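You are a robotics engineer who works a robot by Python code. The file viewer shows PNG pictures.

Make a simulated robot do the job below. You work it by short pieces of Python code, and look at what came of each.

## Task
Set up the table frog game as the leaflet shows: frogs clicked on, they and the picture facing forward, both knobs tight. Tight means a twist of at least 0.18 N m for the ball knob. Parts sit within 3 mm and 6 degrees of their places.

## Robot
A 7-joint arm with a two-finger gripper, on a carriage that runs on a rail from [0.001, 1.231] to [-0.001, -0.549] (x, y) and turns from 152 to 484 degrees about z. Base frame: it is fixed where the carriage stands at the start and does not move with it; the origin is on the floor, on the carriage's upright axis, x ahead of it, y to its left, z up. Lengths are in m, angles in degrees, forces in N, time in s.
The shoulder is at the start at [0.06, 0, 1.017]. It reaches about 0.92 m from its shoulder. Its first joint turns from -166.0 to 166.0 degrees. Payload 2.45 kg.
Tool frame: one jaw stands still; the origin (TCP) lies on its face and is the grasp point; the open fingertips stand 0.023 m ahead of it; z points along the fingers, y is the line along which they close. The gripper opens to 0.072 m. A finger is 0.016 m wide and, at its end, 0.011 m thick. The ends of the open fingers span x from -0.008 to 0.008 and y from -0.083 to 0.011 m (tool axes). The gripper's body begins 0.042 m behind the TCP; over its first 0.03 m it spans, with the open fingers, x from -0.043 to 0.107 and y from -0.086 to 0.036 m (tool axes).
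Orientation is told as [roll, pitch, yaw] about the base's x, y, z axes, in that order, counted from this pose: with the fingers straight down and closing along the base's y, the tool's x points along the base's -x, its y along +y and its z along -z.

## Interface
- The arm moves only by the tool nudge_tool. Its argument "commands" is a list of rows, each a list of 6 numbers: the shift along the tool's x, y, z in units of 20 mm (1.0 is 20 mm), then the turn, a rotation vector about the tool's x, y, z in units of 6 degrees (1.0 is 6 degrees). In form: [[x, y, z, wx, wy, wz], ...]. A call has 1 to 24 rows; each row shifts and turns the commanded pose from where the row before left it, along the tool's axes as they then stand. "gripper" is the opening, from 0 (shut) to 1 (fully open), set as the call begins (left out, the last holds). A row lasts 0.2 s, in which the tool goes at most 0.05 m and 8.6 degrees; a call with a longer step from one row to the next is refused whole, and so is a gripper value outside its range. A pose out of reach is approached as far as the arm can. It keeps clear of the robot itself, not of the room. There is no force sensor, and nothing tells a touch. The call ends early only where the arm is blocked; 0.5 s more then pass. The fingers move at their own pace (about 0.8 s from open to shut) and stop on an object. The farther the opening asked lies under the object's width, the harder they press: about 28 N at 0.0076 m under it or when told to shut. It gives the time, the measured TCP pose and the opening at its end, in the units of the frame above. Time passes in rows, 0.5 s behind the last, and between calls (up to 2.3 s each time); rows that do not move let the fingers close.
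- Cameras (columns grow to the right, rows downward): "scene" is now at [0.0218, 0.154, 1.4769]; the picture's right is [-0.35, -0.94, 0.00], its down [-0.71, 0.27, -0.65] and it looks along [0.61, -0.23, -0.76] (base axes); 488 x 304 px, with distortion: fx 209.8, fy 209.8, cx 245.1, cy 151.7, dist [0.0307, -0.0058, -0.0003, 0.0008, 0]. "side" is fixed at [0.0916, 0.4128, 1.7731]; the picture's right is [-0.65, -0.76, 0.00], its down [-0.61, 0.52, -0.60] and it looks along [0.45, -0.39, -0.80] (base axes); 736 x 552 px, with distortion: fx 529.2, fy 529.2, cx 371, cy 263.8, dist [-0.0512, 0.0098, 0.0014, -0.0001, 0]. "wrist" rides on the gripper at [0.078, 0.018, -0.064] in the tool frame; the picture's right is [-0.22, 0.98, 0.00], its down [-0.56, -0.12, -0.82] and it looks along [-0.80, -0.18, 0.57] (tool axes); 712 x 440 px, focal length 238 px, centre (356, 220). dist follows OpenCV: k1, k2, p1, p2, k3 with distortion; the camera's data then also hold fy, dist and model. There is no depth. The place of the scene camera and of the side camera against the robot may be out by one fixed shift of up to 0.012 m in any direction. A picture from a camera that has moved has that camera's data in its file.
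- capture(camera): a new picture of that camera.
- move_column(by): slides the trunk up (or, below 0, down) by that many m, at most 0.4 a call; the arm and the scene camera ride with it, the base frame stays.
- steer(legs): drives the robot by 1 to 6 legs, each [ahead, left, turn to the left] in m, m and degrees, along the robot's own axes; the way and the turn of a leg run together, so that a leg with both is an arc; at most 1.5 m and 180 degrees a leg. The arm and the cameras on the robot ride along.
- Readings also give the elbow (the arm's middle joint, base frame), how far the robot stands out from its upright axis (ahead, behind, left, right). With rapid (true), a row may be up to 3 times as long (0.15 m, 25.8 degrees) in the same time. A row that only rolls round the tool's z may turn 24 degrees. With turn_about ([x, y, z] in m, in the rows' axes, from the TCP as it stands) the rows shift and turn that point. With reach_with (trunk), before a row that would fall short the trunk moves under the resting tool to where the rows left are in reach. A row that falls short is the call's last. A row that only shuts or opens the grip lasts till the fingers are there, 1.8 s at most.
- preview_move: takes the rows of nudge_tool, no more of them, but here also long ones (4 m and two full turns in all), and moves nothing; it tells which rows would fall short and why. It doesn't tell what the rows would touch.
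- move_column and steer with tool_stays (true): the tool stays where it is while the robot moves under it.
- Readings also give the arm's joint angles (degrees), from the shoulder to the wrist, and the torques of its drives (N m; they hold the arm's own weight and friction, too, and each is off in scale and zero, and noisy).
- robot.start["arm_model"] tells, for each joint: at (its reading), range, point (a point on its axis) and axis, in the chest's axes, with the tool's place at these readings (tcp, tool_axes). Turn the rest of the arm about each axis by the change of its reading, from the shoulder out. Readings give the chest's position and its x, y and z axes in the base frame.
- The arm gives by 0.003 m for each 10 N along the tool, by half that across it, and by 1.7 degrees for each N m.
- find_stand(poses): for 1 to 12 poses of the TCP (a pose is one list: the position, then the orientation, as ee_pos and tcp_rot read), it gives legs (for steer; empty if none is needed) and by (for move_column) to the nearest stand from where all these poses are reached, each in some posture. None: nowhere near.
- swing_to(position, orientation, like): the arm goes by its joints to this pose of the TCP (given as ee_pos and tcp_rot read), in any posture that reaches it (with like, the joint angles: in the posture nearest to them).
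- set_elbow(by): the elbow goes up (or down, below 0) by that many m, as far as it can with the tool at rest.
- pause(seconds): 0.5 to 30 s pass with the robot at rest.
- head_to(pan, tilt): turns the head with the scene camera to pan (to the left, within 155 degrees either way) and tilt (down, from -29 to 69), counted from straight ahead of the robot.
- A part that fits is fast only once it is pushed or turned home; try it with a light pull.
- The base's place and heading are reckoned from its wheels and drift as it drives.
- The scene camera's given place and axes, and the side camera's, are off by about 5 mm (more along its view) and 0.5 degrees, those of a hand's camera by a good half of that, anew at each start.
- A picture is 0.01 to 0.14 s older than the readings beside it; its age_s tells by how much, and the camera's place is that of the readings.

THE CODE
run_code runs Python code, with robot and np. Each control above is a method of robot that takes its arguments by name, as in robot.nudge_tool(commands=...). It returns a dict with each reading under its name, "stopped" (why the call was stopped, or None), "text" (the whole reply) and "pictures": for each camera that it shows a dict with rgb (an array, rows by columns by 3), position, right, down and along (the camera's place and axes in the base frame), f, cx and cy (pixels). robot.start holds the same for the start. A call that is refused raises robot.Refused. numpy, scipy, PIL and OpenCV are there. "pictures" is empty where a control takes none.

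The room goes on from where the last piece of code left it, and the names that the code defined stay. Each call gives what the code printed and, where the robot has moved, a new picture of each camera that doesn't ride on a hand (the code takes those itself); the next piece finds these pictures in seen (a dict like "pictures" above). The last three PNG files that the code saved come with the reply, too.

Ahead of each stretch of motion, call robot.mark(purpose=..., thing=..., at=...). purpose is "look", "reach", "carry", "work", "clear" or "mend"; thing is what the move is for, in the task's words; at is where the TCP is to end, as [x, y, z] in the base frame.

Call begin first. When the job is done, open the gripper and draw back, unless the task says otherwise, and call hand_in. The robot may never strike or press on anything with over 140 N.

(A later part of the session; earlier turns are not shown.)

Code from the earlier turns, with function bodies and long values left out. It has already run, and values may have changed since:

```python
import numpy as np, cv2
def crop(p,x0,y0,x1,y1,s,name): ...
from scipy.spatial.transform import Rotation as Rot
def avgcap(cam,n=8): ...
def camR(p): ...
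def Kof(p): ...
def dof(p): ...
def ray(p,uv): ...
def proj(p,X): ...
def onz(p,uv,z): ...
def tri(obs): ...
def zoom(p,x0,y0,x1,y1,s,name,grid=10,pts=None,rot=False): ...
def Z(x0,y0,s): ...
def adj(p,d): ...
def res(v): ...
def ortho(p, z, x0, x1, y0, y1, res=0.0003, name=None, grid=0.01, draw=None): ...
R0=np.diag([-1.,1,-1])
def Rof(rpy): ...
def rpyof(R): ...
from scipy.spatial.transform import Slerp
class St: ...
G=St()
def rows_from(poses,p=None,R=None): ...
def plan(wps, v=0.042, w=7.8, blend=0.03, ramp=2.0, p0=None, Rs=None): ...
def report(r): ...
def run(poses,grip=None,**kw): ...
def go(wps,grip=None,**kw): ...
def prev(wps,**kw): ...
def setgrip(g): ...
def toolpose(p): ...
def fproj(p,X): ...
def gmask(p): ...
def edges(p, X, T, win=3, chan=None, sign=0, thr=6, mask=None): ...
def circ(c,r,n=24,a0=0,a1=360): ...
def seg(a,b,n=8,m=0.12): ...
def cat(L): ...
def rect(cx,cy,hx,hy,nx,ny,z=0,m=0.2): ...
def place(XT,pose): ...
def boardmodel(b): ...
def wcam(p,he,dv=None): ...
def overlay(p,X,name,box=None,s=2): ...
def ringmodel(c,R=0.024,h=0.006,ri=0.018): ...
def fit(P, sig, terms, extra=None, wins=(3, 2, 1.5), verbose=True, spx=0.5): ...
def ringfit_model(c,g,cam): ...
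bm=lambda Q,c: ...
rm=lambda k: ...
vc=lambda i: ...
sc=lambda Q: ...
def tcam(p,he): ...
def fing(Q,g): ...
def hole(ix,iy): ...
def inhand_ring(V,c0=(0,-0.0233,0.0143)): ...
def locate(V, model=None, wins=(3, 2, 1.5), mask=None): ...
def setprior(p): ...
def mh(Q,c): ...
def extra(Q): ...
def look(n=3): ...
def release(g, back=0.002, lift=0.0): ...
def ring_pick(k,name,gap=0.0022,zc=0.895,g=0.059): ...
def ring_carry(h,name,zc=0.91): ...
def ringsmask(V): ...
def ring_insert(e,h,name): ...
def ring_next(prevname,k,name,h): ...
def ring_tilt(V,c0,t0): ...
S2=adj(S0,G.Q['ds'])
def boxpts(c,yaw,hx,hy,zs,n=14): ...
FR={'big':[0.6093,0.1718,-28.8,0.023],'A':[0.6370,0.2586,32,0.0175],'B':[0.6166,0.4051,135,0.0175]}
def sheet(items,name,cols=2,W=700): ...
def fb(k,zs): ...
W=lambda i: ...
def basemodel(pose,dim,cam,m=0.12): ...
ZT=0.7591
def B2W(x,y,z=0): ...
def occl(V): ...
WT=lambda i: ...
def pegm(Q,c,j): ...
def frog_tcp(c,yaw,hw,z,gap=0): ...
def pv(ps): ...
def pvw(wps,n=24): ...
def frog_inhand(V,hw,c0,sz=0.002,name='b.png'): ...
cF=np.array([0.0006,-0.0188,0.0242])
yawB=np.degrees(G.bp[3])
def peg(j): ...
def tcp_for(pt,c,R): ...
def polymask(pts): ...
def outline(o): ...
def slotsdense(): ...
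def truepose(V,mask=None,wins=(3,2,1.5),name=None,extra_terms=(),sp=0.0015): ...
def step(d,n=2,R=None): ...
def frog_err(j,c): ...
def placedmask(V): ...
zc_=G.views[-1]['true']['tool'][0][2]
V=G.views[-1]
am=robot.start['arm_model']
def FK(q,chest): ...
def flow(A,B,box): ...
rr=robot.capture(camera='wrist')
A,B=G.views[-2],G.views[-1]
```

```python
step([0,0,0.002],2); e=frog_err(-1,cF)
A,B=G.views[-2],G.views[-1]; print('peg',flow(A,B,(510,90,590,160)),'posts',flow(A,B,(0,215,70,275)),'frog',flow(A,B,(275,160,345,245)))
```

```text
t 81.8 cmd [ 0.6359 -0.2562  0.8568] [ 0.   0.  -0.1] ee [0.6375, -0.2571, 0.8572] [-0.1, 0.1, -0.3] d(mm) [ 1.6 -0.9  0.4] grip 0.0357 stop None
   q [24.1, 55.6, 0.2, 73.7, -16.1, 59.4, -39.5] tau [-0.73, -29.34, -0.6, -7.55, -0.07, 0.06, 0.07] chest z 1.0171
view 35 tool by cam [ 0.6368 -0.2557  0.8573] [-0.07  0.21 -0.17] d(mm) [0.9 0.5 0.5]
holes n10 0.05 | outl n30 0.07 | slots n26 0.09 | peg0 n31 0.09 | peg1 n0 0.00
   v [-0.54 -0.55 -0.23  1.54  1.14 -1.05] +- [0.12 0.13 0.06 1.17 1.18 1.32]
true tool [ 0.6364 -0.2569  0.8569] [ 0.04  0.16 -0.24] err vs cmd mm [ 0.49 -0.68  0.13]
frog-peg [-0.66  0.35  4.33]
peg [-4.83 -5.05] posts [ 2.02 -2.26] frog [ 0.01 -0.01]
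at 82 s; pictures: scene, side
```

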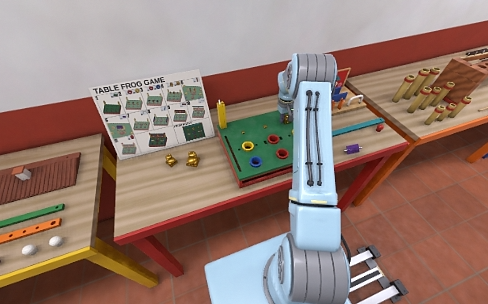

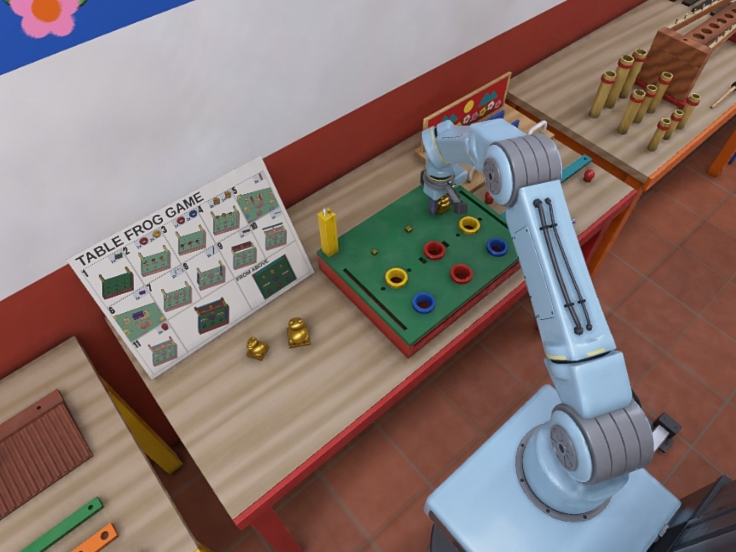

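```python
import io,contextlib
def quiet(f,*a,**k):
    with contextlib.redirect_stdout(io.StringIO()): return f(*a,**k)
robot.mark(purpose='mend',thing='small frog',at=[G.p[0],G.p[1],0.8533])
for dz in(-0.0020,-0.0013,-0.0012,-0.0015,-0.002):
    quiet(step,[0,0,dz],1); e=quiet(frog_err,-1,cF); t=G.views[-1]['true']['tool'][0]
    print('cmd z %.4f true z %.4f err %.2f gap %.2f'%(G.p[2],t[2],(t[2]-G.p[2])*1e3,e[2]*1e3),e[:2]*1e3,G.r['ee_pos'][2],G.r['joint torques'])
```

```text
cmd z 0.8548 true z 0.8552 err 0.40 gap 2.60 [-0.50970826  0.31843642] 0.8549 [-0.66, -28.78, -0.43, -7.74, -0.06, -0.08, 0.09]
cmd z 0.8535 true z 0.8551 err 1.55 gap 2.46 [-0.65737373  0.31675125] 0.8547 [-0.48, -27.97, -0.77, -6.44, 0.02, 0.35, 0.18]
cmd z 0.8523 true z 0.8544 err 2.04 gap 1.76 [-0.61073663  0.30000637] 0.8558 [-0.58, -27.69, -0.79, -7.14, -0.1, -0.09, 0.15]
cmd z 0.8508 true z 0.8541 err 3.33 gap 1.59 [-0.66188955  0.27664142] 0.8555 [-0.52, -24.3, -1.17, -5.48, -0.09, 0.28, 0.2]
cmd z 0.8488 true z 0.8535 err 4.66 gap 0.93 [-0.60414004  0.22260158] 0.8536 [-0.82, -22.84, -0.89, -4.49, -0.18, 0.45, 0.21]
at 84 s; pictures: scene, side
```

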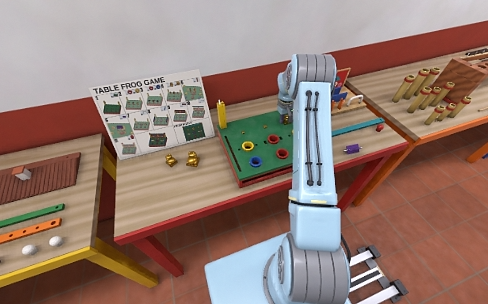

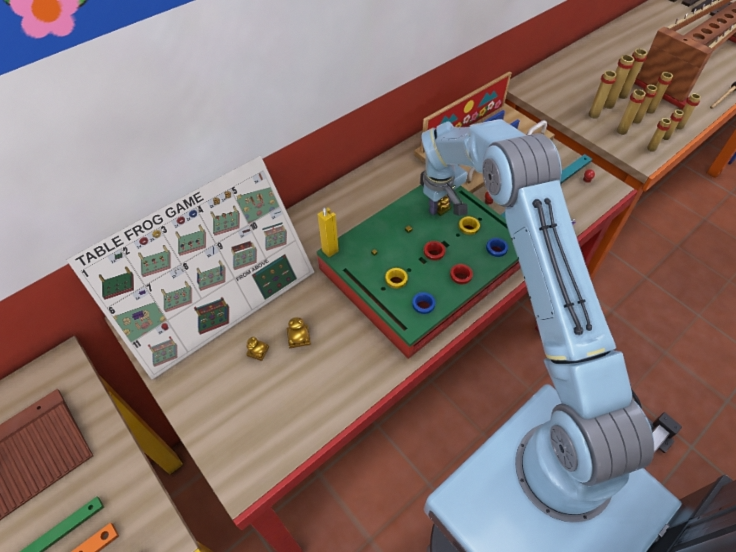

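```python
def zs(dz,n,j,c):
    quiet(step,[0,0,dz],n); e=quiet(frog_err,j,c); t=G.views[-1]['true']['tool'][0]
    print('cmd z %.4f true z %.4f err %.2f gap %.2f'%(G.p[2],t[2],(t[2]-G.p[2])*1e3,e[2]*1e3),(e[:2]*1e3).round(2),G.r['ee_pos'][2],G.r['joint torques'],G.r['stopped']); return e
robot.mark(purpose='work',thing='small frog',at=[G.p[0],G.p[1],0.8533])
zs(-0.006,3,-1,cF)
p0=G.p.copy()
run([(np.r_[p0[:2],z],G.R.copy()) for z in(0.848,0.852,0.8535,0.8542,0.8542)]); e=frog_err(-1,cF)
```

```text
cmd z 0.8428 true z 0.8532 err 10.36 gap 0.59 [-0.51  0.07] 0.8534 [-0.75, -15.75, -1.05, -2.57, -0.15, -0.06, 0.15] None
t 85.9 cmd [ 0.6359 -0.2562  0.8542] [ 0.   0.  -0.1] ee [0.6369, -0.2566, 0.8562] [0.0, 0.1, -0.3] d(mm) [ 1.  -0.4  2. ] grip 0.0357 stop None
   q [24.1, 55.8, 0.2, 73.7, -16.1, 59.2, -39.4] tau [-0.54, -28.57, -0.73, -7.47, -0.07, -0.03, 0.17] chest z 1.0163
view 42 tool by cam [ 0.6366 -0.2561  0.8555] [-0.08  0.12 -0.18] d(mm) [0.7 0.1 1.3]
holes n10 0.05 | outl n30 0.07 | slots n25 0.09 | peg0 n31 0.11 | peg1 n0 0.00
   v [-0.16 -0.75 -0.82  1.15  1.39 -0.74] +- [0.12 0.13 0.06 1.17 1.18 1.33]
true tool [ 0.6364 -0.2571  0.8547] [ 0.04  0.15 -0.22] err vs cmd mm [ 0.54 -0.85  0.49]
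frog-peg [-0.59  0.19  2.07]
at 86 s; pictures: scene, side
```

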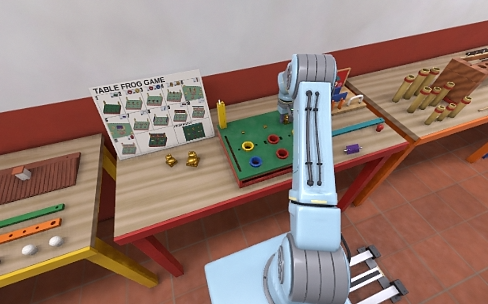

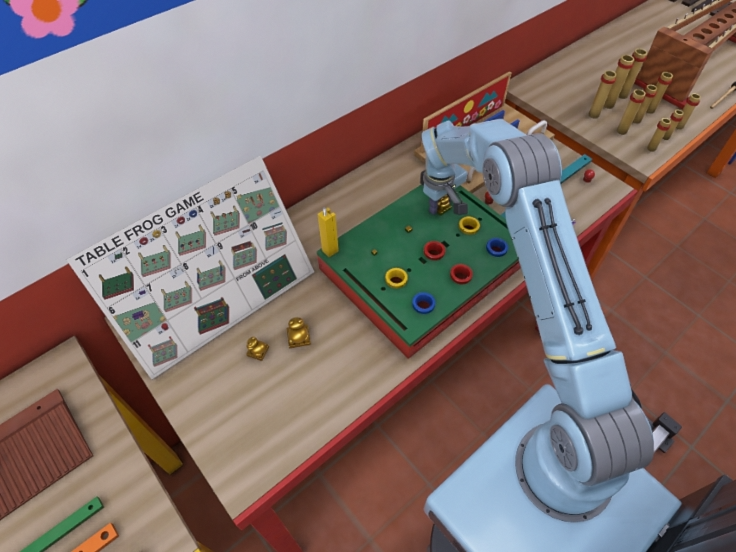

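```python
print([ (r['clock']) for p,R_,r in G.log[-14:]])
r=robot.pause(seconds=0.5); report(r); e=frog_err(-1,cF)
zoom(G.views[41],240,120,400,200,9,'a.png'); zoom(G.views[-1],240,120,400,200,9,'b.png'); zoom(G.views[27],240,120,400,200,9,'c.png')
print([ (i,v['age_s']) for i,v in enumerate(G.views)][-16:])
```

```text
[76.8, 77.5, 78.6, 79.7, 80.2, 81.3, 81.8, 82.3, 82.6, 83.0, 83.4, 83.8, 84.6, 85.9]
t 86.4 cmd [ 0.6359 -0.2562  0.8542] [ 0.   0.  -0.1] ee [0.6368, -0.2567, 0.8563] [0.0, 0.1, -0.3] d(mm) [ 0.9 -0.5  2.1] grip 0.0357 stop None
   q [24.1, 55.8, 0.2, 73.7, -16.1, 59.2, -39.4] tau [-0.75, -28.8, -0.85, -8.03, -0.16, -0.12, 0.07] chest z 1.0163
view 43 tool by cam [ 0.6366 -0.2562  0.8555] [-0.08  0.11 -0.19] d(mm) [0.7 0.1 1.3]
holes n10 0.07 | outl n30 0.05 | slots n25 0.08 | peg0 n31 0.15 | peg1 n0 0.00
   v [-0.17 -0.74 -0.89  1.24  1.3  -1.07] +- [0.12 0.13 0.06 1.17 1.18 1.34]
true tool [ 0.6364 -0.2571  0.8547] [ 0.05  0.14 -0.25] err vs cmd mm [ 0.5  -0.88  0.46]
frog-peg [-0.64  0.15  2.04]
[(28, 0.031), (29, 0.046), (30, 0.043), (31, 0.039), (32, 0.038), (33, 0.052), (34, 0.052), (35, 0.033), (36, 0.032), (37, 0.031), (38, 0.03), (39, 0.029), (40, 0.028), (41, 0.025), (42, 0.039), (43, 0.047)]
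at 86 s; pictures: scene, side, a.png, b.png, c.png
```

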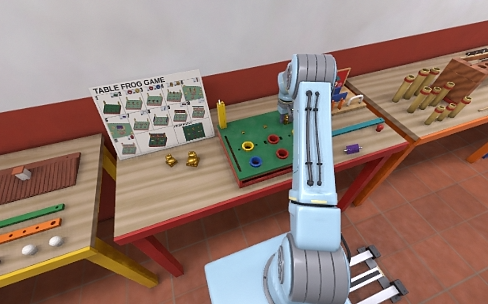

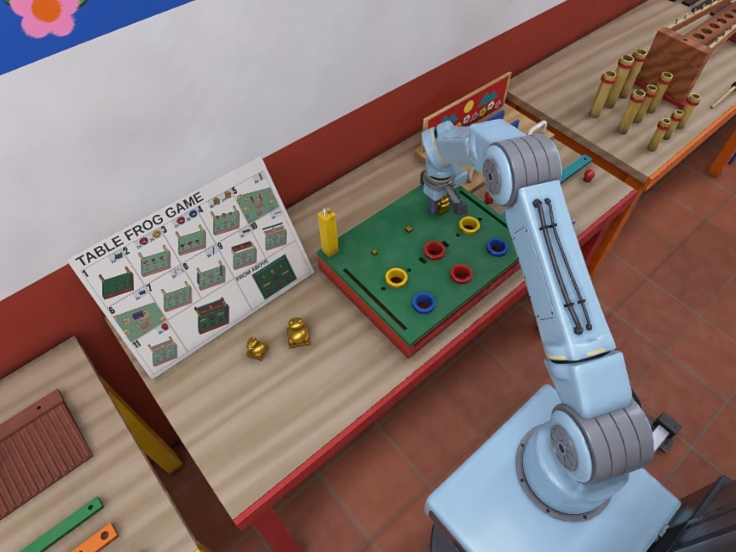

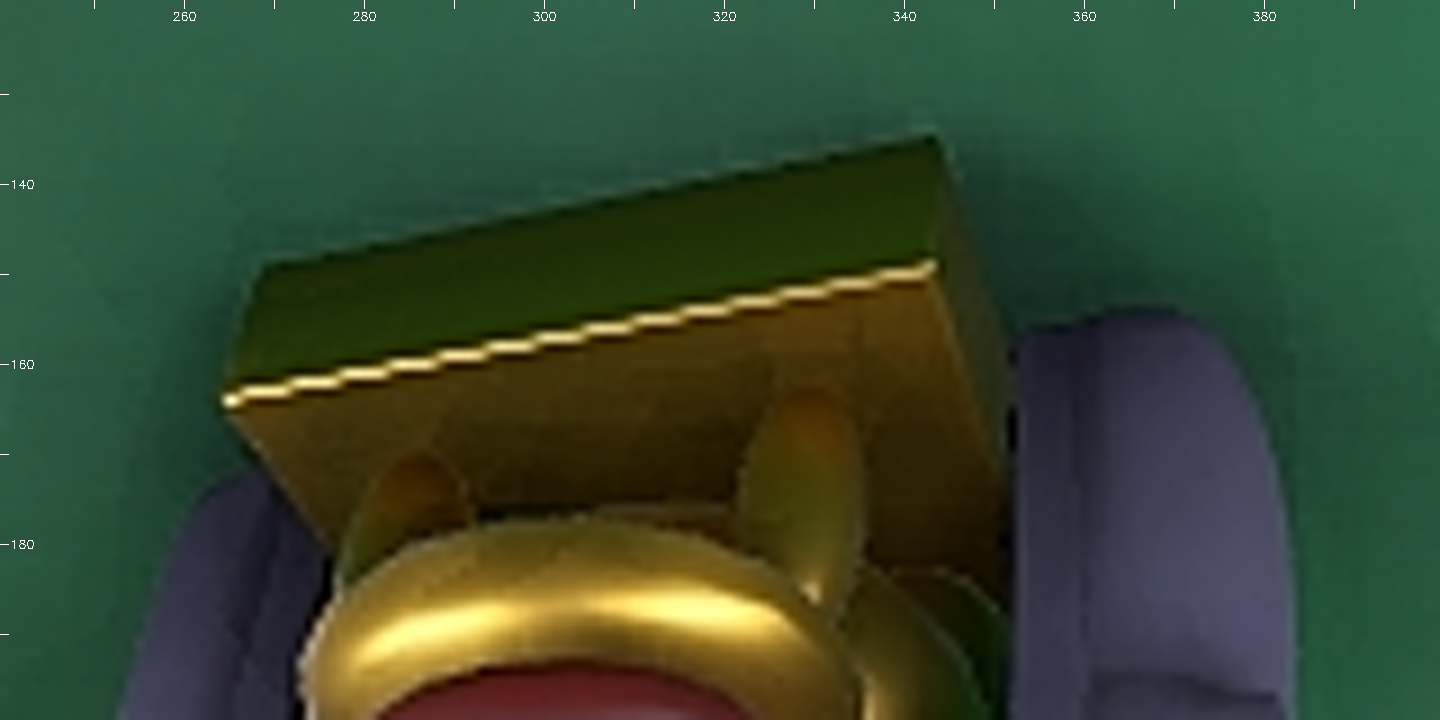

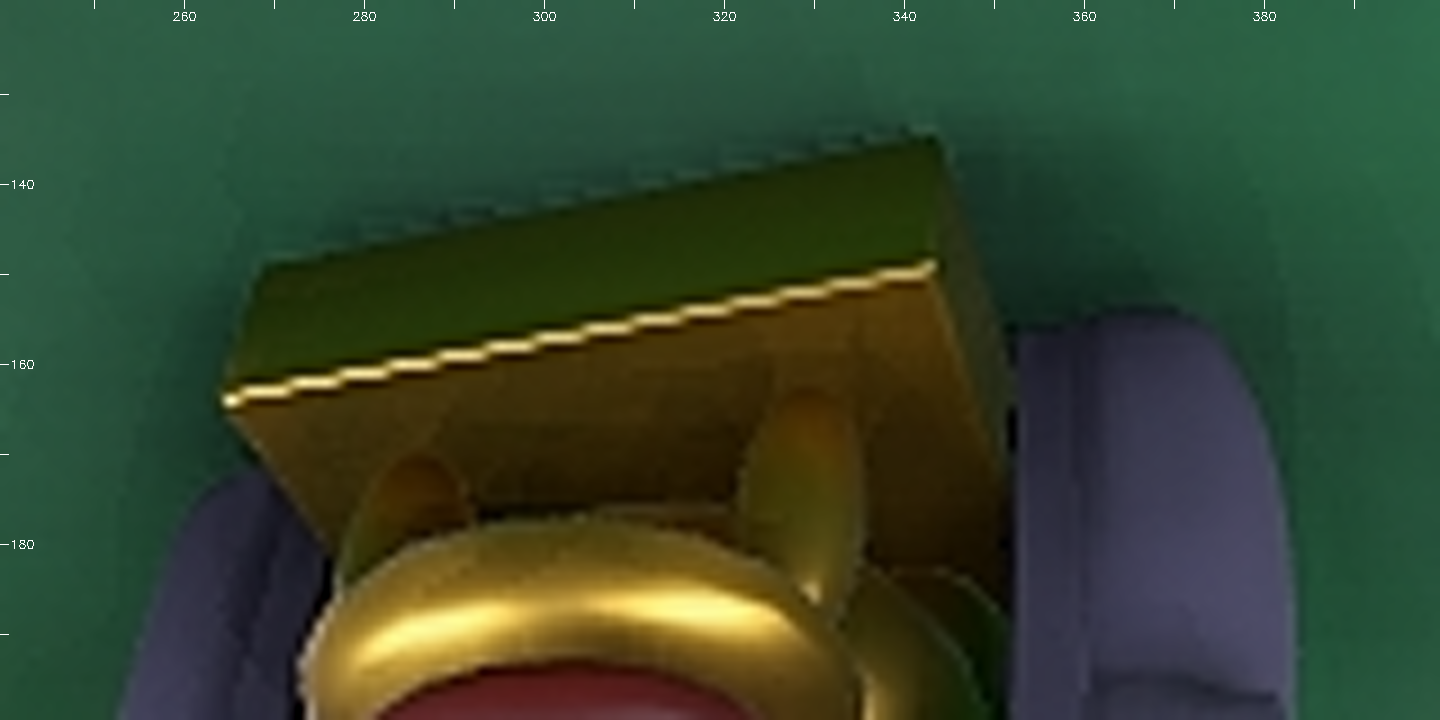

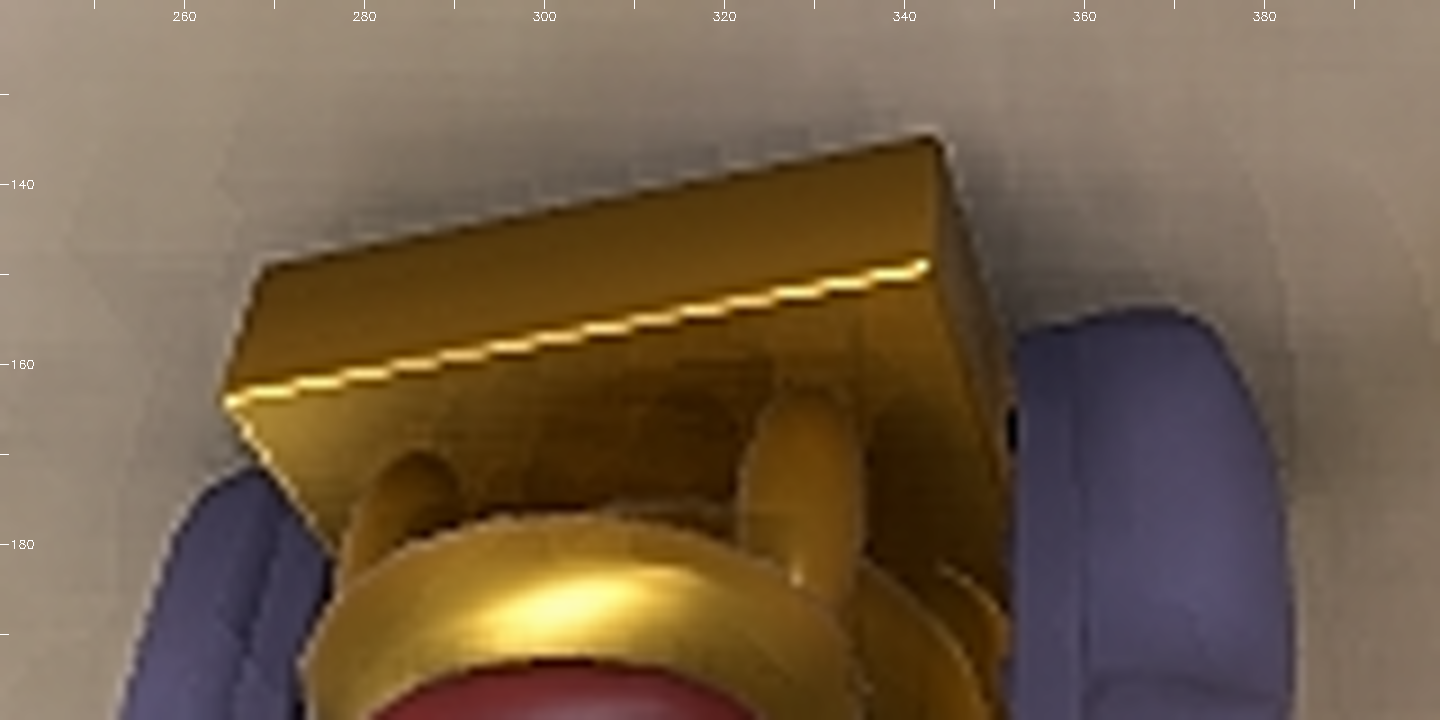

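```python
def hold(n=1,grip=None): return run([(G.p.copy(),G.R.copy())]*n,grip)
def stepS(d,n=2,R=None,settle=1,grip=None):
    p0=G.p.copy(); R1=G.R.copy() if R is None else R; sl=Slerp([0,1],Rot.from_matrix(np.array([G.R,R1])))
    ps=[(p0+np.array(d)*(i+1)/n,sl((i+1)/n).as_matrix()) for i in range(n)]
    return run(ps+[ps[-1]]*settle,grip)
robot.mark(purpose='mend',thing='small frog',at=[G.p[0],G.p[1],0.8557])
p0=G.p.copy()
run([(p0,G.R.copy()),(p0+[0.0002,0,0.0018],G.R.copy()),(p0+[0.0003,0,0.0033],G.R.copy()),(p0+[0.0003,0,0.0033],G.R.copy())],grip=0.041)
e=frog_err(-1,cF); A,B=G.views[43],G.views[-1]; print('frog shift px',flow(A,B,(275,160,345,245)))
setgrip(0)
e=frog_err(-1,cF); V=G.views[-1]; zoom(V,240,110,400,260,8,'a.png'); Qi=frog_inhand(V,0.018,[0,-0.019,0.0275],sz=0.001)
```

```text
t 87.5 cmd [ 0.6362 -0.2562  0.8575] [ 0.   0.  -0.1] ee [0.6372, -0.2568, 0.8593] [0.0, 0.1, -0.3] d(mm) [ 1.  -0.6  1.8] grip 0.0408 stop None
   q [24.1, 55.4, 0.2, 73.8, -16.1, 59.5, -39.5] tau [-0.47, -27.41, -0.6, -7.3, -0.09, -0.06, 0.09] chest z 1.0163
view 44 tool by cam [ 0.6355 -0.2566  0.8589] [-0.13  0.08 -0.24] d(mm) [-0.6 -0.3  1.4]
holes n10 0.04 | outl n29 0.05 | slots n26 0.05 | peg0 n31 0.13 | peg1 n0 0.00
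   v [-0.36 -0.24 -0.28  1.18  1.4  -1.04] +- [0.12 0.13 0.06 1.2  1.2  1.33]
true tool [ 0.636  -0.2568  0.8585] [ 0.03  0.14 -0.26] err vs cmd mm [-0.21 -0.6   1.01]
frog-peg [-1.05  0.43  5.9 ]
frog shift px [ 1.   -7.88]
t 88.3 cmd [ 0.6362 -0.2562  0.8575] [ 0.   0.  -0.1] ee [0.6373, -0.2569, 0.8592] [0.0, 0.1, -0.3] d(mm) [ 1.1 -0.7  1.7] grip 0.0357 stop None
   q [24.1, 55.4, 0.2, 73.8, -16.2, 59.5, -39.5] tau [-0.52, -27.96, -0.65, -7.06, -0.1, -0.07, 0.08] chest z 1.0163
view 45 tool by cam [ 0.6356 -0.2568  0.8588] [-0.14  0.08 -0.24] d(mm) [-0.5 -0.5  1.3]
holes n10 0.06 | outl n30 0.04 | slots n26 0.07 | peg0 n31 0.14 | peg1 n0 0.00
   v [-0.37 -0.24 -0.31  1.1   1.43 -0.93] +- [0.12 0.13 0.06 1.18 1.19 1.32]
true tool [ 0.636  -0.257   0.8584] [ 0.02  0.14 -0.25] err vs cmd mm [-0.13 -0.71  0.9 ]
frog-peg [-0.97  0.31  5.79]
 n34 0.12
   c [  0.27 -18.9   27.89] +- [0.19 0.14 0.29]
   t [-0.23  0.03 -0.88] +- [2.98 3.   4.06]
at 88 s; pictures: scene, side, a.png, b.png
```

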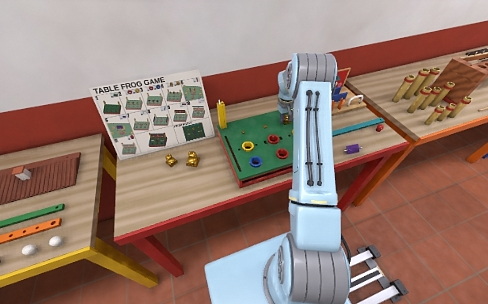

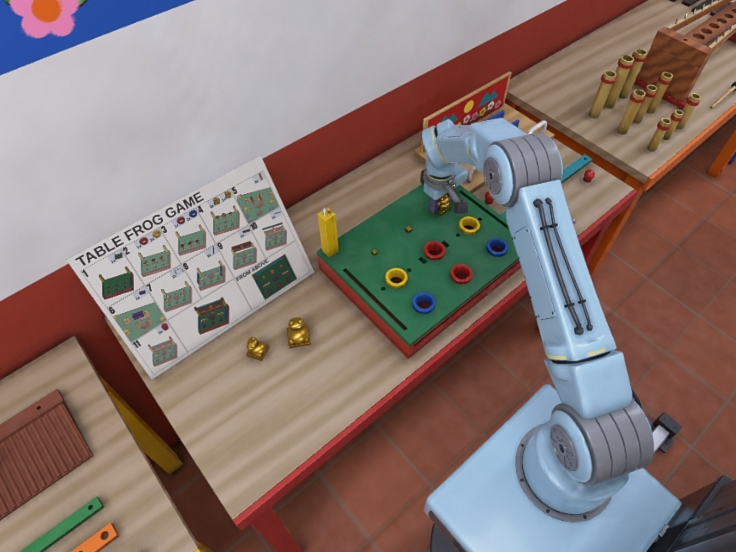

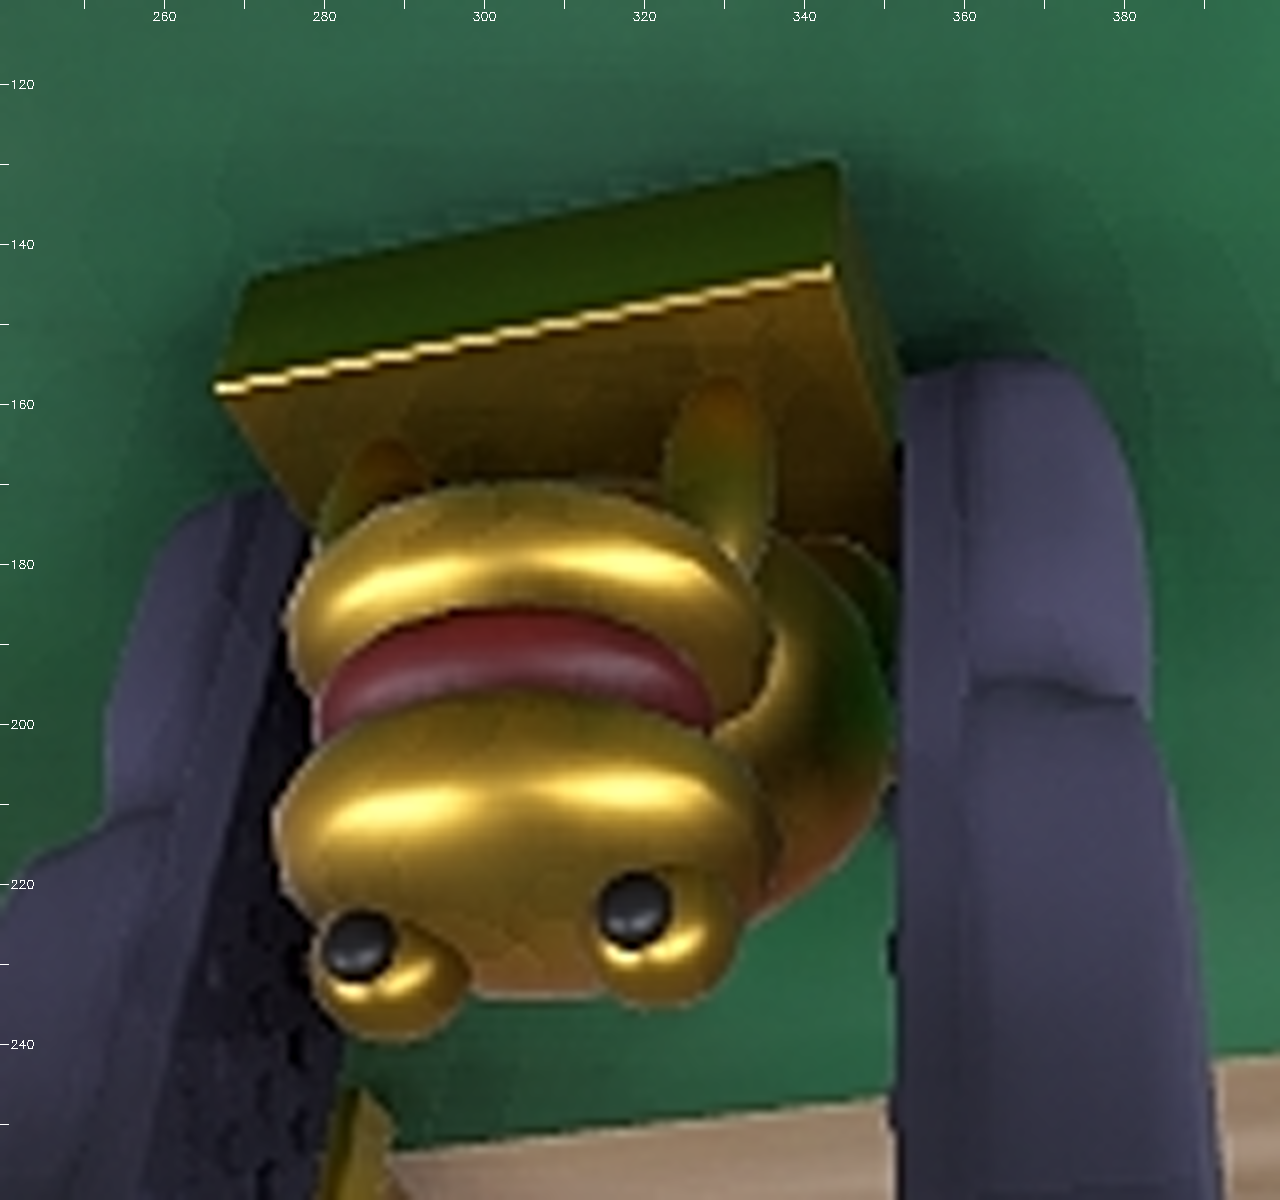

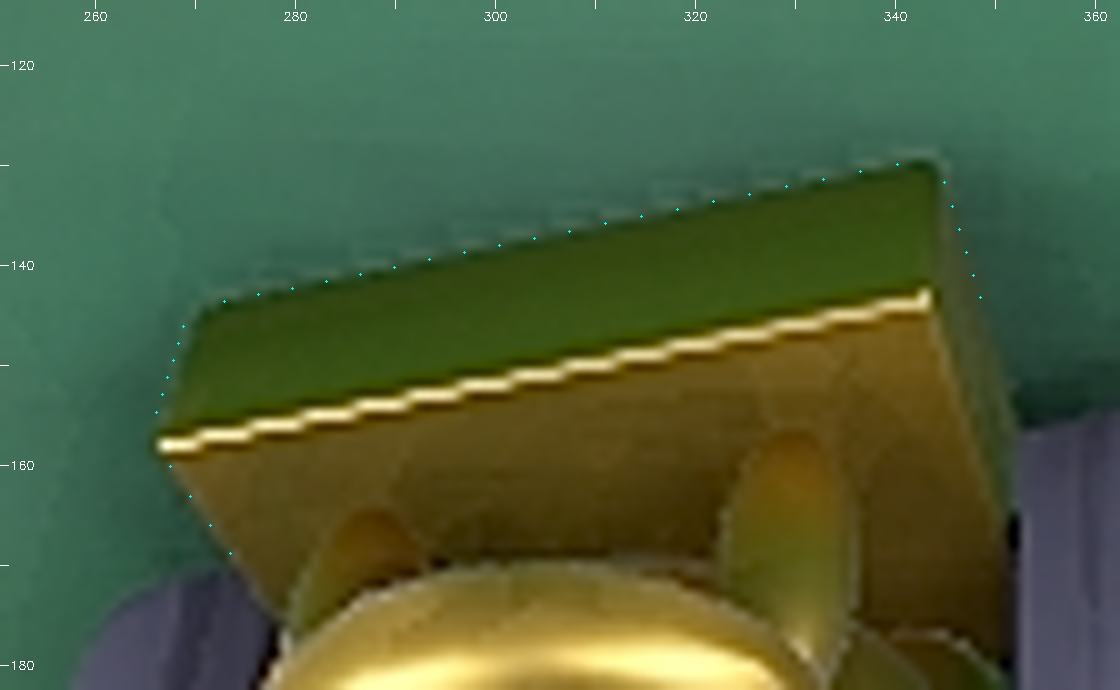

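```python
cF2=np.array([0.0,-0.0190,0.0285])
def zs(z,n,j,c,settle=1,dxy=(0,0)):
    quiet(stepS,[dxy[0],dxy[1],z-G.p[2]],n,settle=settle); e=quiet(frog_err,j,c); t=G.views[-1]['true']['tool'][0]
    print('t',G.r['clock'],'cmd z %.4f true z %.4f err %.2f gap %.2f'%(G.p[2],t[2],(t[2]-G.p[2])*1e3,e[2]*1e3),(e[:2]*1e3).round(2),G.r['ee_pos'][2],G.r['joint torques'],G.r['stopped']); return e
robot.mark(purpose='work',thing='small frog',at=[G.p[0],G.p[1],0.8569])
e1=zs(0.8485,4,-1,cF2); print('frog shift px',flow(G.views[-2],G.views[-1],(275,160,345,245)))
e2=zs(G.views[-1]['true']['tool'][0][2]+0.001,5,-1,cF2); print('frog shift px',flow(G.views[-2],G.views[-1],(275,160,345,245)))
```

```text
t 89.4 cmd z 0.8485 true z 0.8571 err 8.56 gap 0.28 [-0.03 -0.32] 0.8566 [-1.93, -18.45, -0.13, -2.58, 0.34, 0.0, 0.1] None
frog shift px [-0.32  0.53]
t 90.7 cmd z 0.8581 true z 0.8571 err -0.98 gap 0.29 [-0.04 -0.32] 0.8566 [-1.95, -28.46, 0.4, -6.7, 0.3, 0.7, 0.04] None
frog shift px [ 0.06 -0.13]
at 91 s; pictures: scene, side
```

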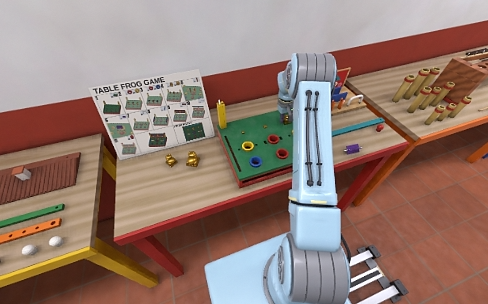

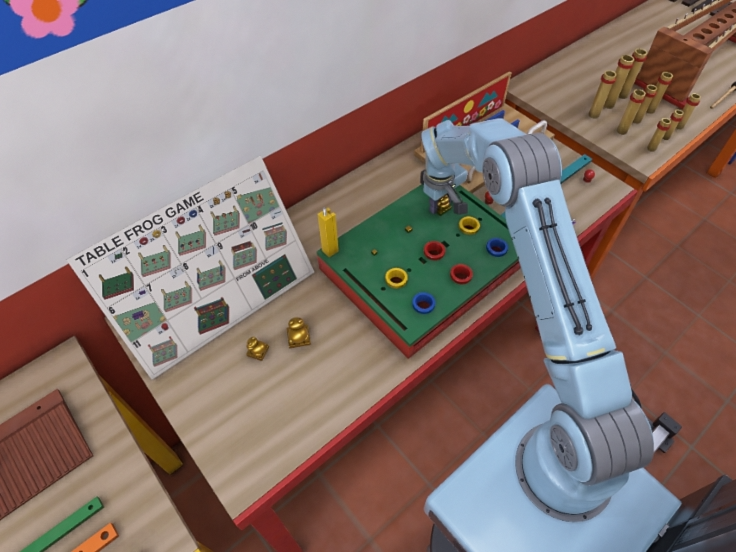

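```python
e2=zs(G.p[2]+0.0012,1,-1,cF2,settle=2); print('frog shift px',flow(G.views[-2],G.views[-1],(275,160,345,245)))
```

```text
t 91.4 cmd z 0.8593 true z 0.8572 err -2.08 gap 0.35 [-0.08 -0.29] 0.8567 [-1.92, -30.99, 0.53, -7.61, 0.31, 0.66, 0.07] None
frog shift px [ 0.09 -0.09]
at 91 s; pictures: scene, side
```

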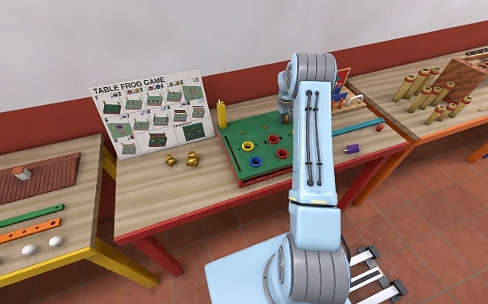

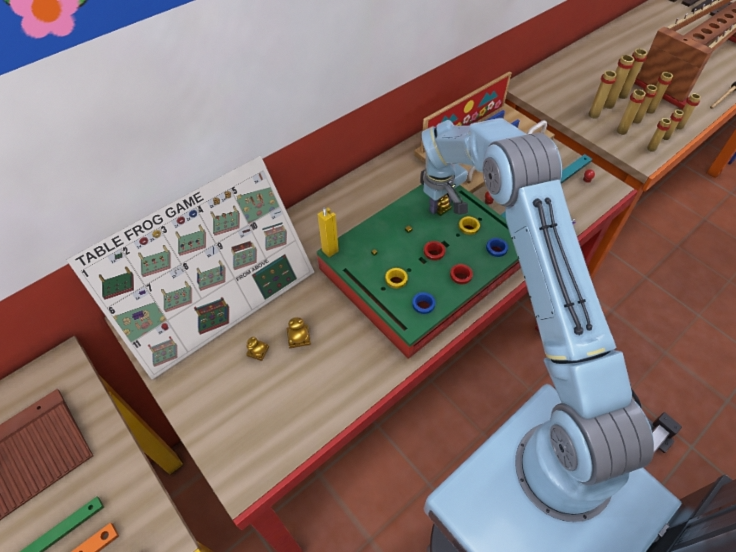

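```python
dl=np.array([0.0020,0.0008,-0.0018]); dw=R0@dl
G.he[:3]+=dl; G.bp[:3]+=dw; ZT+=dw[2]; TIP=0.023
for k in FR: FR[k][0]+=dw[0]; FR[k][1]+=dw[1]
G.placed=[h+dw for h in G.placed]; S2=dict(S2); S2['position']=S2['position']+dw
print(G.bp,ZT,FR)
G.boxes=[(0.085,-0.105,0.022,0.02,0,0.05)]
print('leaflet TL',tri([(W(0),(549,329)),(S2,(260.5,156))]))
print('leaflet BL',tri([(W(10),(578,256)),(S2,(152.5,378.5))]), 'BR',tri([(W(21),(306,270)),(S2,(314,272))]))
pb=frog_tcp(FR['big'],FR['big'][2],0.0233,ZT+0.0265,0.003); yA=FR['A'][2]-180; pa=frog_tcp(FR['A'],yA,0.018,ZT+0.0265,0.003)
Rm=Rof([0,0,-180]); pm=tcp_for(peg(0),[0,-0.0233,0.0265],Rm); print(pb,pa,pm)
wp=[(G.p+[0,0,0.06],None),(pb+[0,0,0.1],[0,0,FR['big'][2]]),(pb,None),(pb+[0,0,0.1],None),([0.55,0,0.92],[0,0,-100]),(pm+[0,0,0.05],Rm),(pm,None)]
pvw(wp)
ps=[(G.p+[0,0,0.06],G.R),(pb+[0,0,0.1],Rof([0,0,-30])),(np.array([0.55,0,0.92]),Rof([0,0,-100])),(pm,Rm),(pm+[0,0,0.06],Rm),(pa+[0,0,0.1],Rof([0,0,yA])),(pa,Rof([0,0,yA]))]
pv(ps)
```

```text
[ 0.54944449 -0.17012393  0.83020454 -0.00163281] 0.7609 {'big': [np.float64(0.6080823978865302), np.float64(0.17316540443185674), np.float64(-29.40833905551902), 0.0233], 'A': [np.float64(0.6368955463343917), np.float64(0.2599511657157818), np.float64(30.28195725197187), 0.018], 'B': [np.float64(0.615620860509305), np.float64(0.40673560942041975), np.float64(134.93012447045876), 0.018]}
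leaflet TL (array([0.86882772, 0.04649195, 1.02578277]), [array([ 0., -0.]), array([-0.,  0.])])
leaflet BL (array([0.72248513, 0.46244656, 0.76559105]), [array([ 0., -0.]), array([-0.,  0.])]) BR (array([0.72027548, 0.04596296, 0.76709065]), [array([ 0.3, -0. ]), array([ 0.1, -0. ])])
[0.6209965  0.19607645 0.7874    ] [0.64748492 0.24181652 0.7874    ] [ 0.63444438 -0.19356272  0.85670454]
every row is in reach
every row is in reach
at 91 s; pictures: scene, side
```

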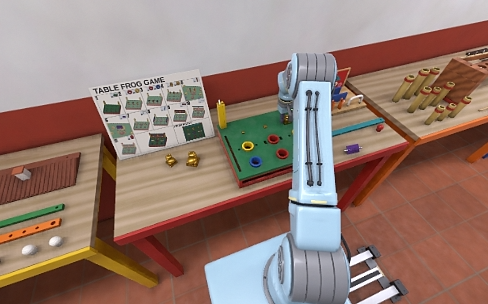

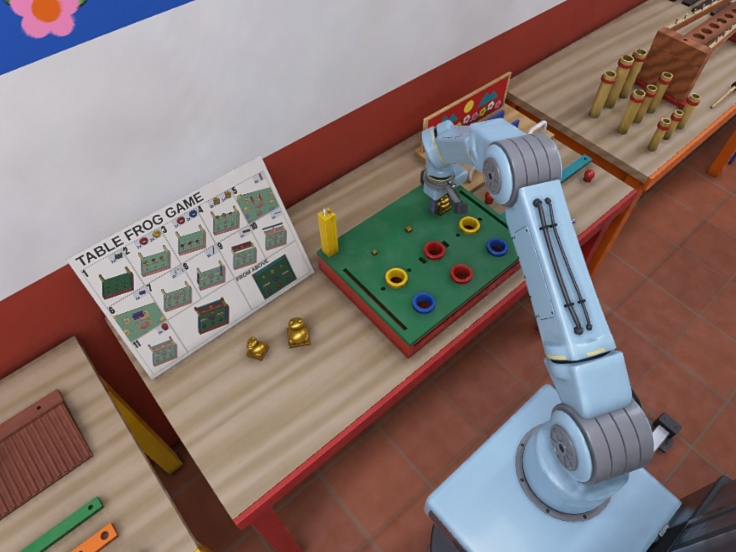

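```python
robot.mark(purpose='clear',thing='small frog',at=list(G.p+[0,0.002,0]))
run([(G.p+[0,0,-0.0015],G.R.copy()),(G.p+[0,0.002,-0.0015],G.R.copy())],0.056)
G.p+=[0.0004,-0.0006,0.0005]
yb=FR['big'][2]
robot.mark(purpose='reach',thing='big frog',at=list(pb))
go([([G.p[0],G.p[1],0.925],None),([0.60,0.0,0.915],[0,0,-15]),([pb[0],pb[1],0.89],[0,0,yb]),(pb,[0,0,yb])],blend=0.035,grip=0.058)
V=look(); zoom(V,180,60,460,300,5,'a.png'); Qi=frog_inhand(V,0.0233,[0,-0.0263,0.0265])
```

```text
t 92.3 cmd [ 0.6362 -0.2542  0.8578] [ 0.   0.  -0.1] ee [0.6368, -0.254, 0.858] [-0.2, 0.0, -0.4] d(mm) [0.6 0.2 0.2] grip 0.0557 stop None
   q [23.7, 55.2, 0.0, 74.2, -16.1, 58.9, -38.9] tau [-0.24, -27.71, -0.67, -7.32, -0.16, -0.06, 0.0] chest z 1.0179
t 96.2 cmd [0.621  0.1961 0.7874] [  0.    0.  -29.4] ee [0.6223, 0.1965, 0.7893] [0.3, 0.1, -29.5] d(mm) [1.3 0.4 1.9] grip 0.0576 stop None
   q [-22.7, 58.1, -5.8, 83.8, -3.3, 44.7, 30.9] tau [-0.72, -27.27, -1.67, -5.87, -0.02, 0.02, 0.06] chest z 1.0172
view 49 tool by cam [0.6213 0.1971 0.7895] [  0.25   0.22 -29.35] d(mm) [0.3 1.  2.1]
 n34 0.05
   c [  0.15 -27.27  27.28] +- [0.15 0.14 0.27]
   t [-0.01  0.02 -5.14] +- [2.97 2.99 3.11]
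at 96 s; pictures: scene, side, a.png, b.png
```

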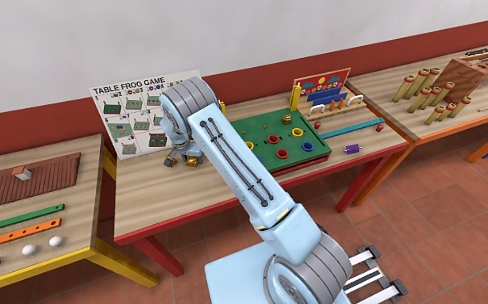

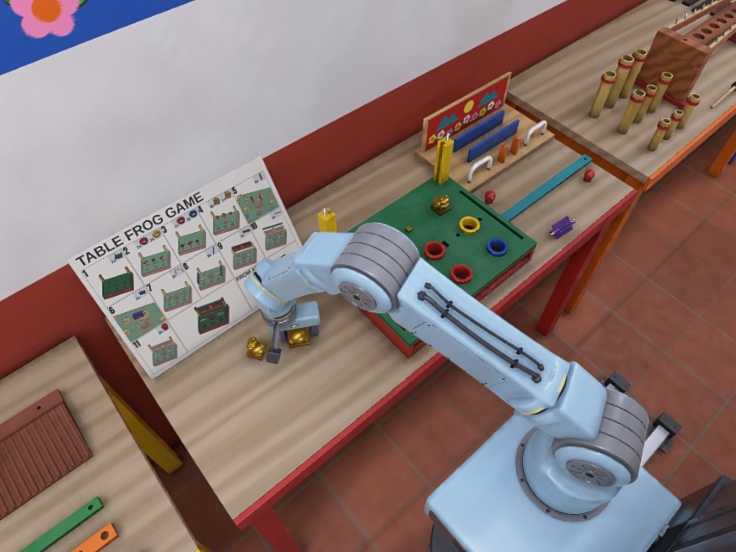

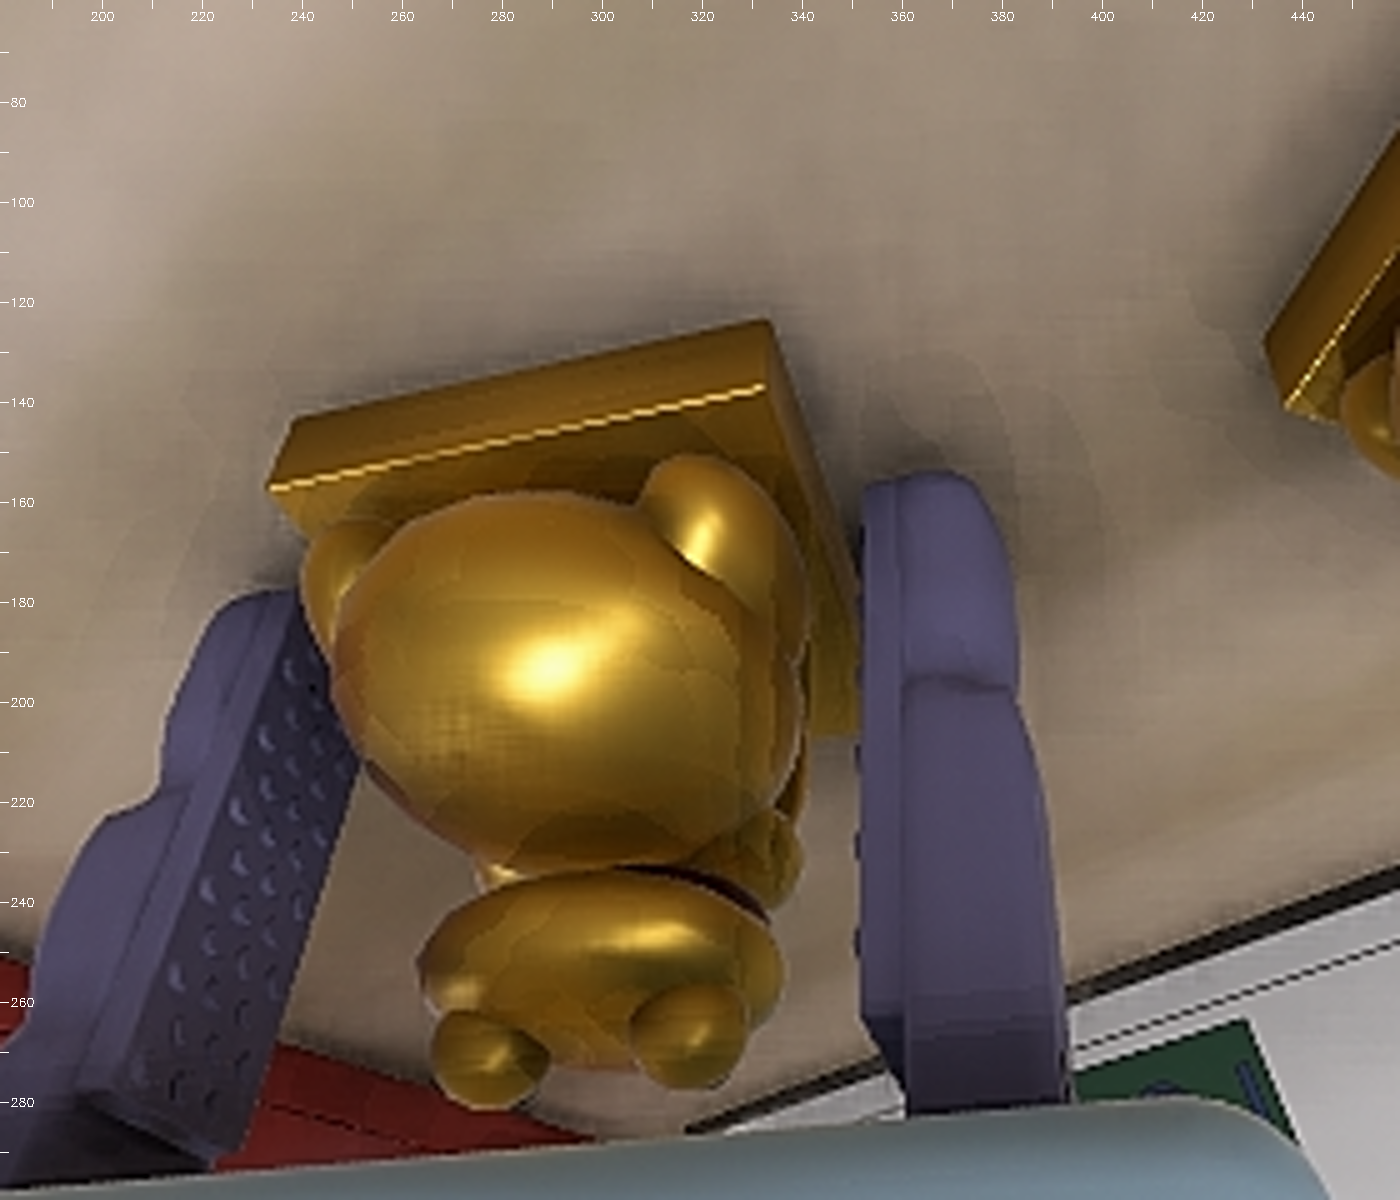

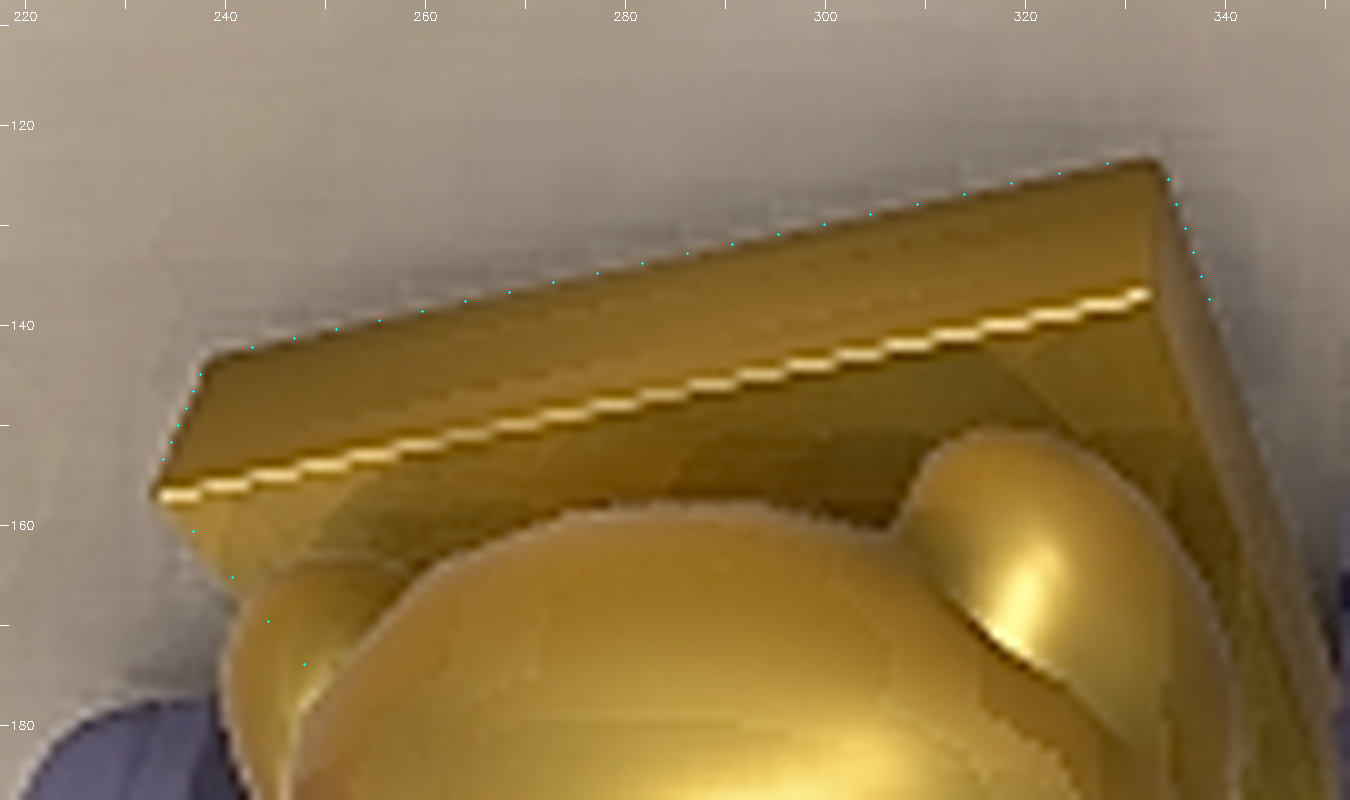

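```python
stepS(G.R@np.array([0,-0.003,0.0012]),1,settle=0)
setgrip(0)
V=look(); Qi=frog_inhand(V,0.0234,[0,-0.0234,0.0265]); cB=Qi['c'].copy()
assert 0.0445<G.r['grip_width']<0.048 and 0.0248<cB[2]<0.0285
Rm=Rof([0,0,-180+yawB]); tg=tcp_for(peg(0)+[0,0,0.020],cB,Rm)
robot.mark(purpose='carry',thing='big frog',at=list(tg))
ps=plan([([G.p[0]-0.005,G.p[1],0.90],[0,0,yb-5]),([0.545,0.02,0.92],[0,0,-95]),([tg[0]-0.01,tg[1]+0.005,0.92],[0,0,-178]),(tg+[0,0,0.012],Rm),(tg,Rm)],blend=0.04); print(len(ps))
post=B2W(0.153,0.179)
print('min post dist',min(np.linalg.norm((p+R_@np.array([x,y,0]))[:2]-post[:2]) for p,R_ in ps for x,y in[(0.107,0.036),(0.107,0),(-0.043,0.036),(-0.02,-0.1),(0.02,-0.1)]))
run(ps+[ps[-1]])
frogmask=polymask([[225,135],[355,105],[360,295],[225,295]]); G.freepegs=[1]
V=look(); t,R=truepose(V,frogmask|ringsmask(V)|placedmask(V),name='a.png',wins=(6,3,1.5)); e=t+R@cB-peg(0); print('frog-peg',(e*1e3).round(2))
```

```text
t 96.7 cmd [0.6195 0.1935 0.7862] [  0.    0.  -29.4] ee [0.6206, 0.1941, 0.7871] [0.2, 0.1, -29.5] d(mm) [1.1 0.6 0.9] grip 0.0576 stop None
   q [-22.5, 58.0, -5.8, 84.4, -3.1, 44.2, 30.9] tau [-0.4, -26.73, -1.47, -5.95, -0.04, 0.07, 0.03] chest z 1.0172
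t 97.8 cmd [0.6195 0.1935 0.7862] [  0.    0.  -29.4] ee [0.6206, 0.194, 0.7873] [-0.2, 0.0, -29.5] d(mm) [1.1 0.5 1.1] grip 0.0471 stop None
   q [-22.9, 58.1, -6.1, 84.1, -3.5, 44.7, 31.0] tau [-0.09, -26.66, -1.89, -5.97, -0.01, -0.06, 0.13] chest z 1.0171
view 50 tool by cam [0.6196 0.1953 0.7867] [ -0.34   0.01 -29.37] d(mm) [0.  1.8 0.5]
 n34 0.08
   c [ -0.68 -23.94  27.15] +- [0.15 0.13 0.25]
   t [-0.28 -0.    2.16] +- [2.97 2.99 3.2 ]
25
min post dist 0.035170794042186204
t 103.4 cmd [ 0.6343 -0.1938  0.8893] [  0.    0.  179.9] ee [0.6337, -0.1937, 0.8902] [0.0, -0.1, 179.7] d(mm) [-0.6  0.1  0.9] grip 0.0408 stop None
   q [-5.9, 58.1, -45.8, 80.4, 24.8, 71.0, 112.1] tau [-0.6, -27.97, -7.64, -6.83, 0.15, 0.15, 0.06] chest z 1.0171
t 104.3 cmd [ 0.6351 -0.1942  0.8774] [  0.    0.  179.9] ee [0.6356, -0.1943, 0.8789] [-0.1, -0.2, 179.8] d(mm) [ 0.5 -0.1  1.5] grip 0.0408 stop None
   q [-5.7, 59.1, -45.3, 80.5, 25.9, 69.9, 112.0] tau [-0.37, -27.72, -7.85, -7.05, 0.13, 0.26, 0.14] chest z 1.0172
view 51 tool by cam [ 0.6339 -0.194   0.879 ] [ -0.21  -0.14 179.81] d(mm) [-1.2  0.2  1.6]
holes n47 0.08 | outl n33 0.04 | slots n66 0.06 | peg1 n31 0.07
   v [ 0.09 -0.83 -0.28  0.28 -0.74 -1.06] +- [0.12 0.17 0.07 0.52 0.77 0.8 ]
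true tool [ 0.6349 -0.195   0.8783] [ -0.11  -0.06 179.78] err vs cmd mm [-0.17 -0.79  0.99]
frog-peg [-0.15 -0.73 21.03]
at 104 s; pictures: scene, side, b.png, a.png
```

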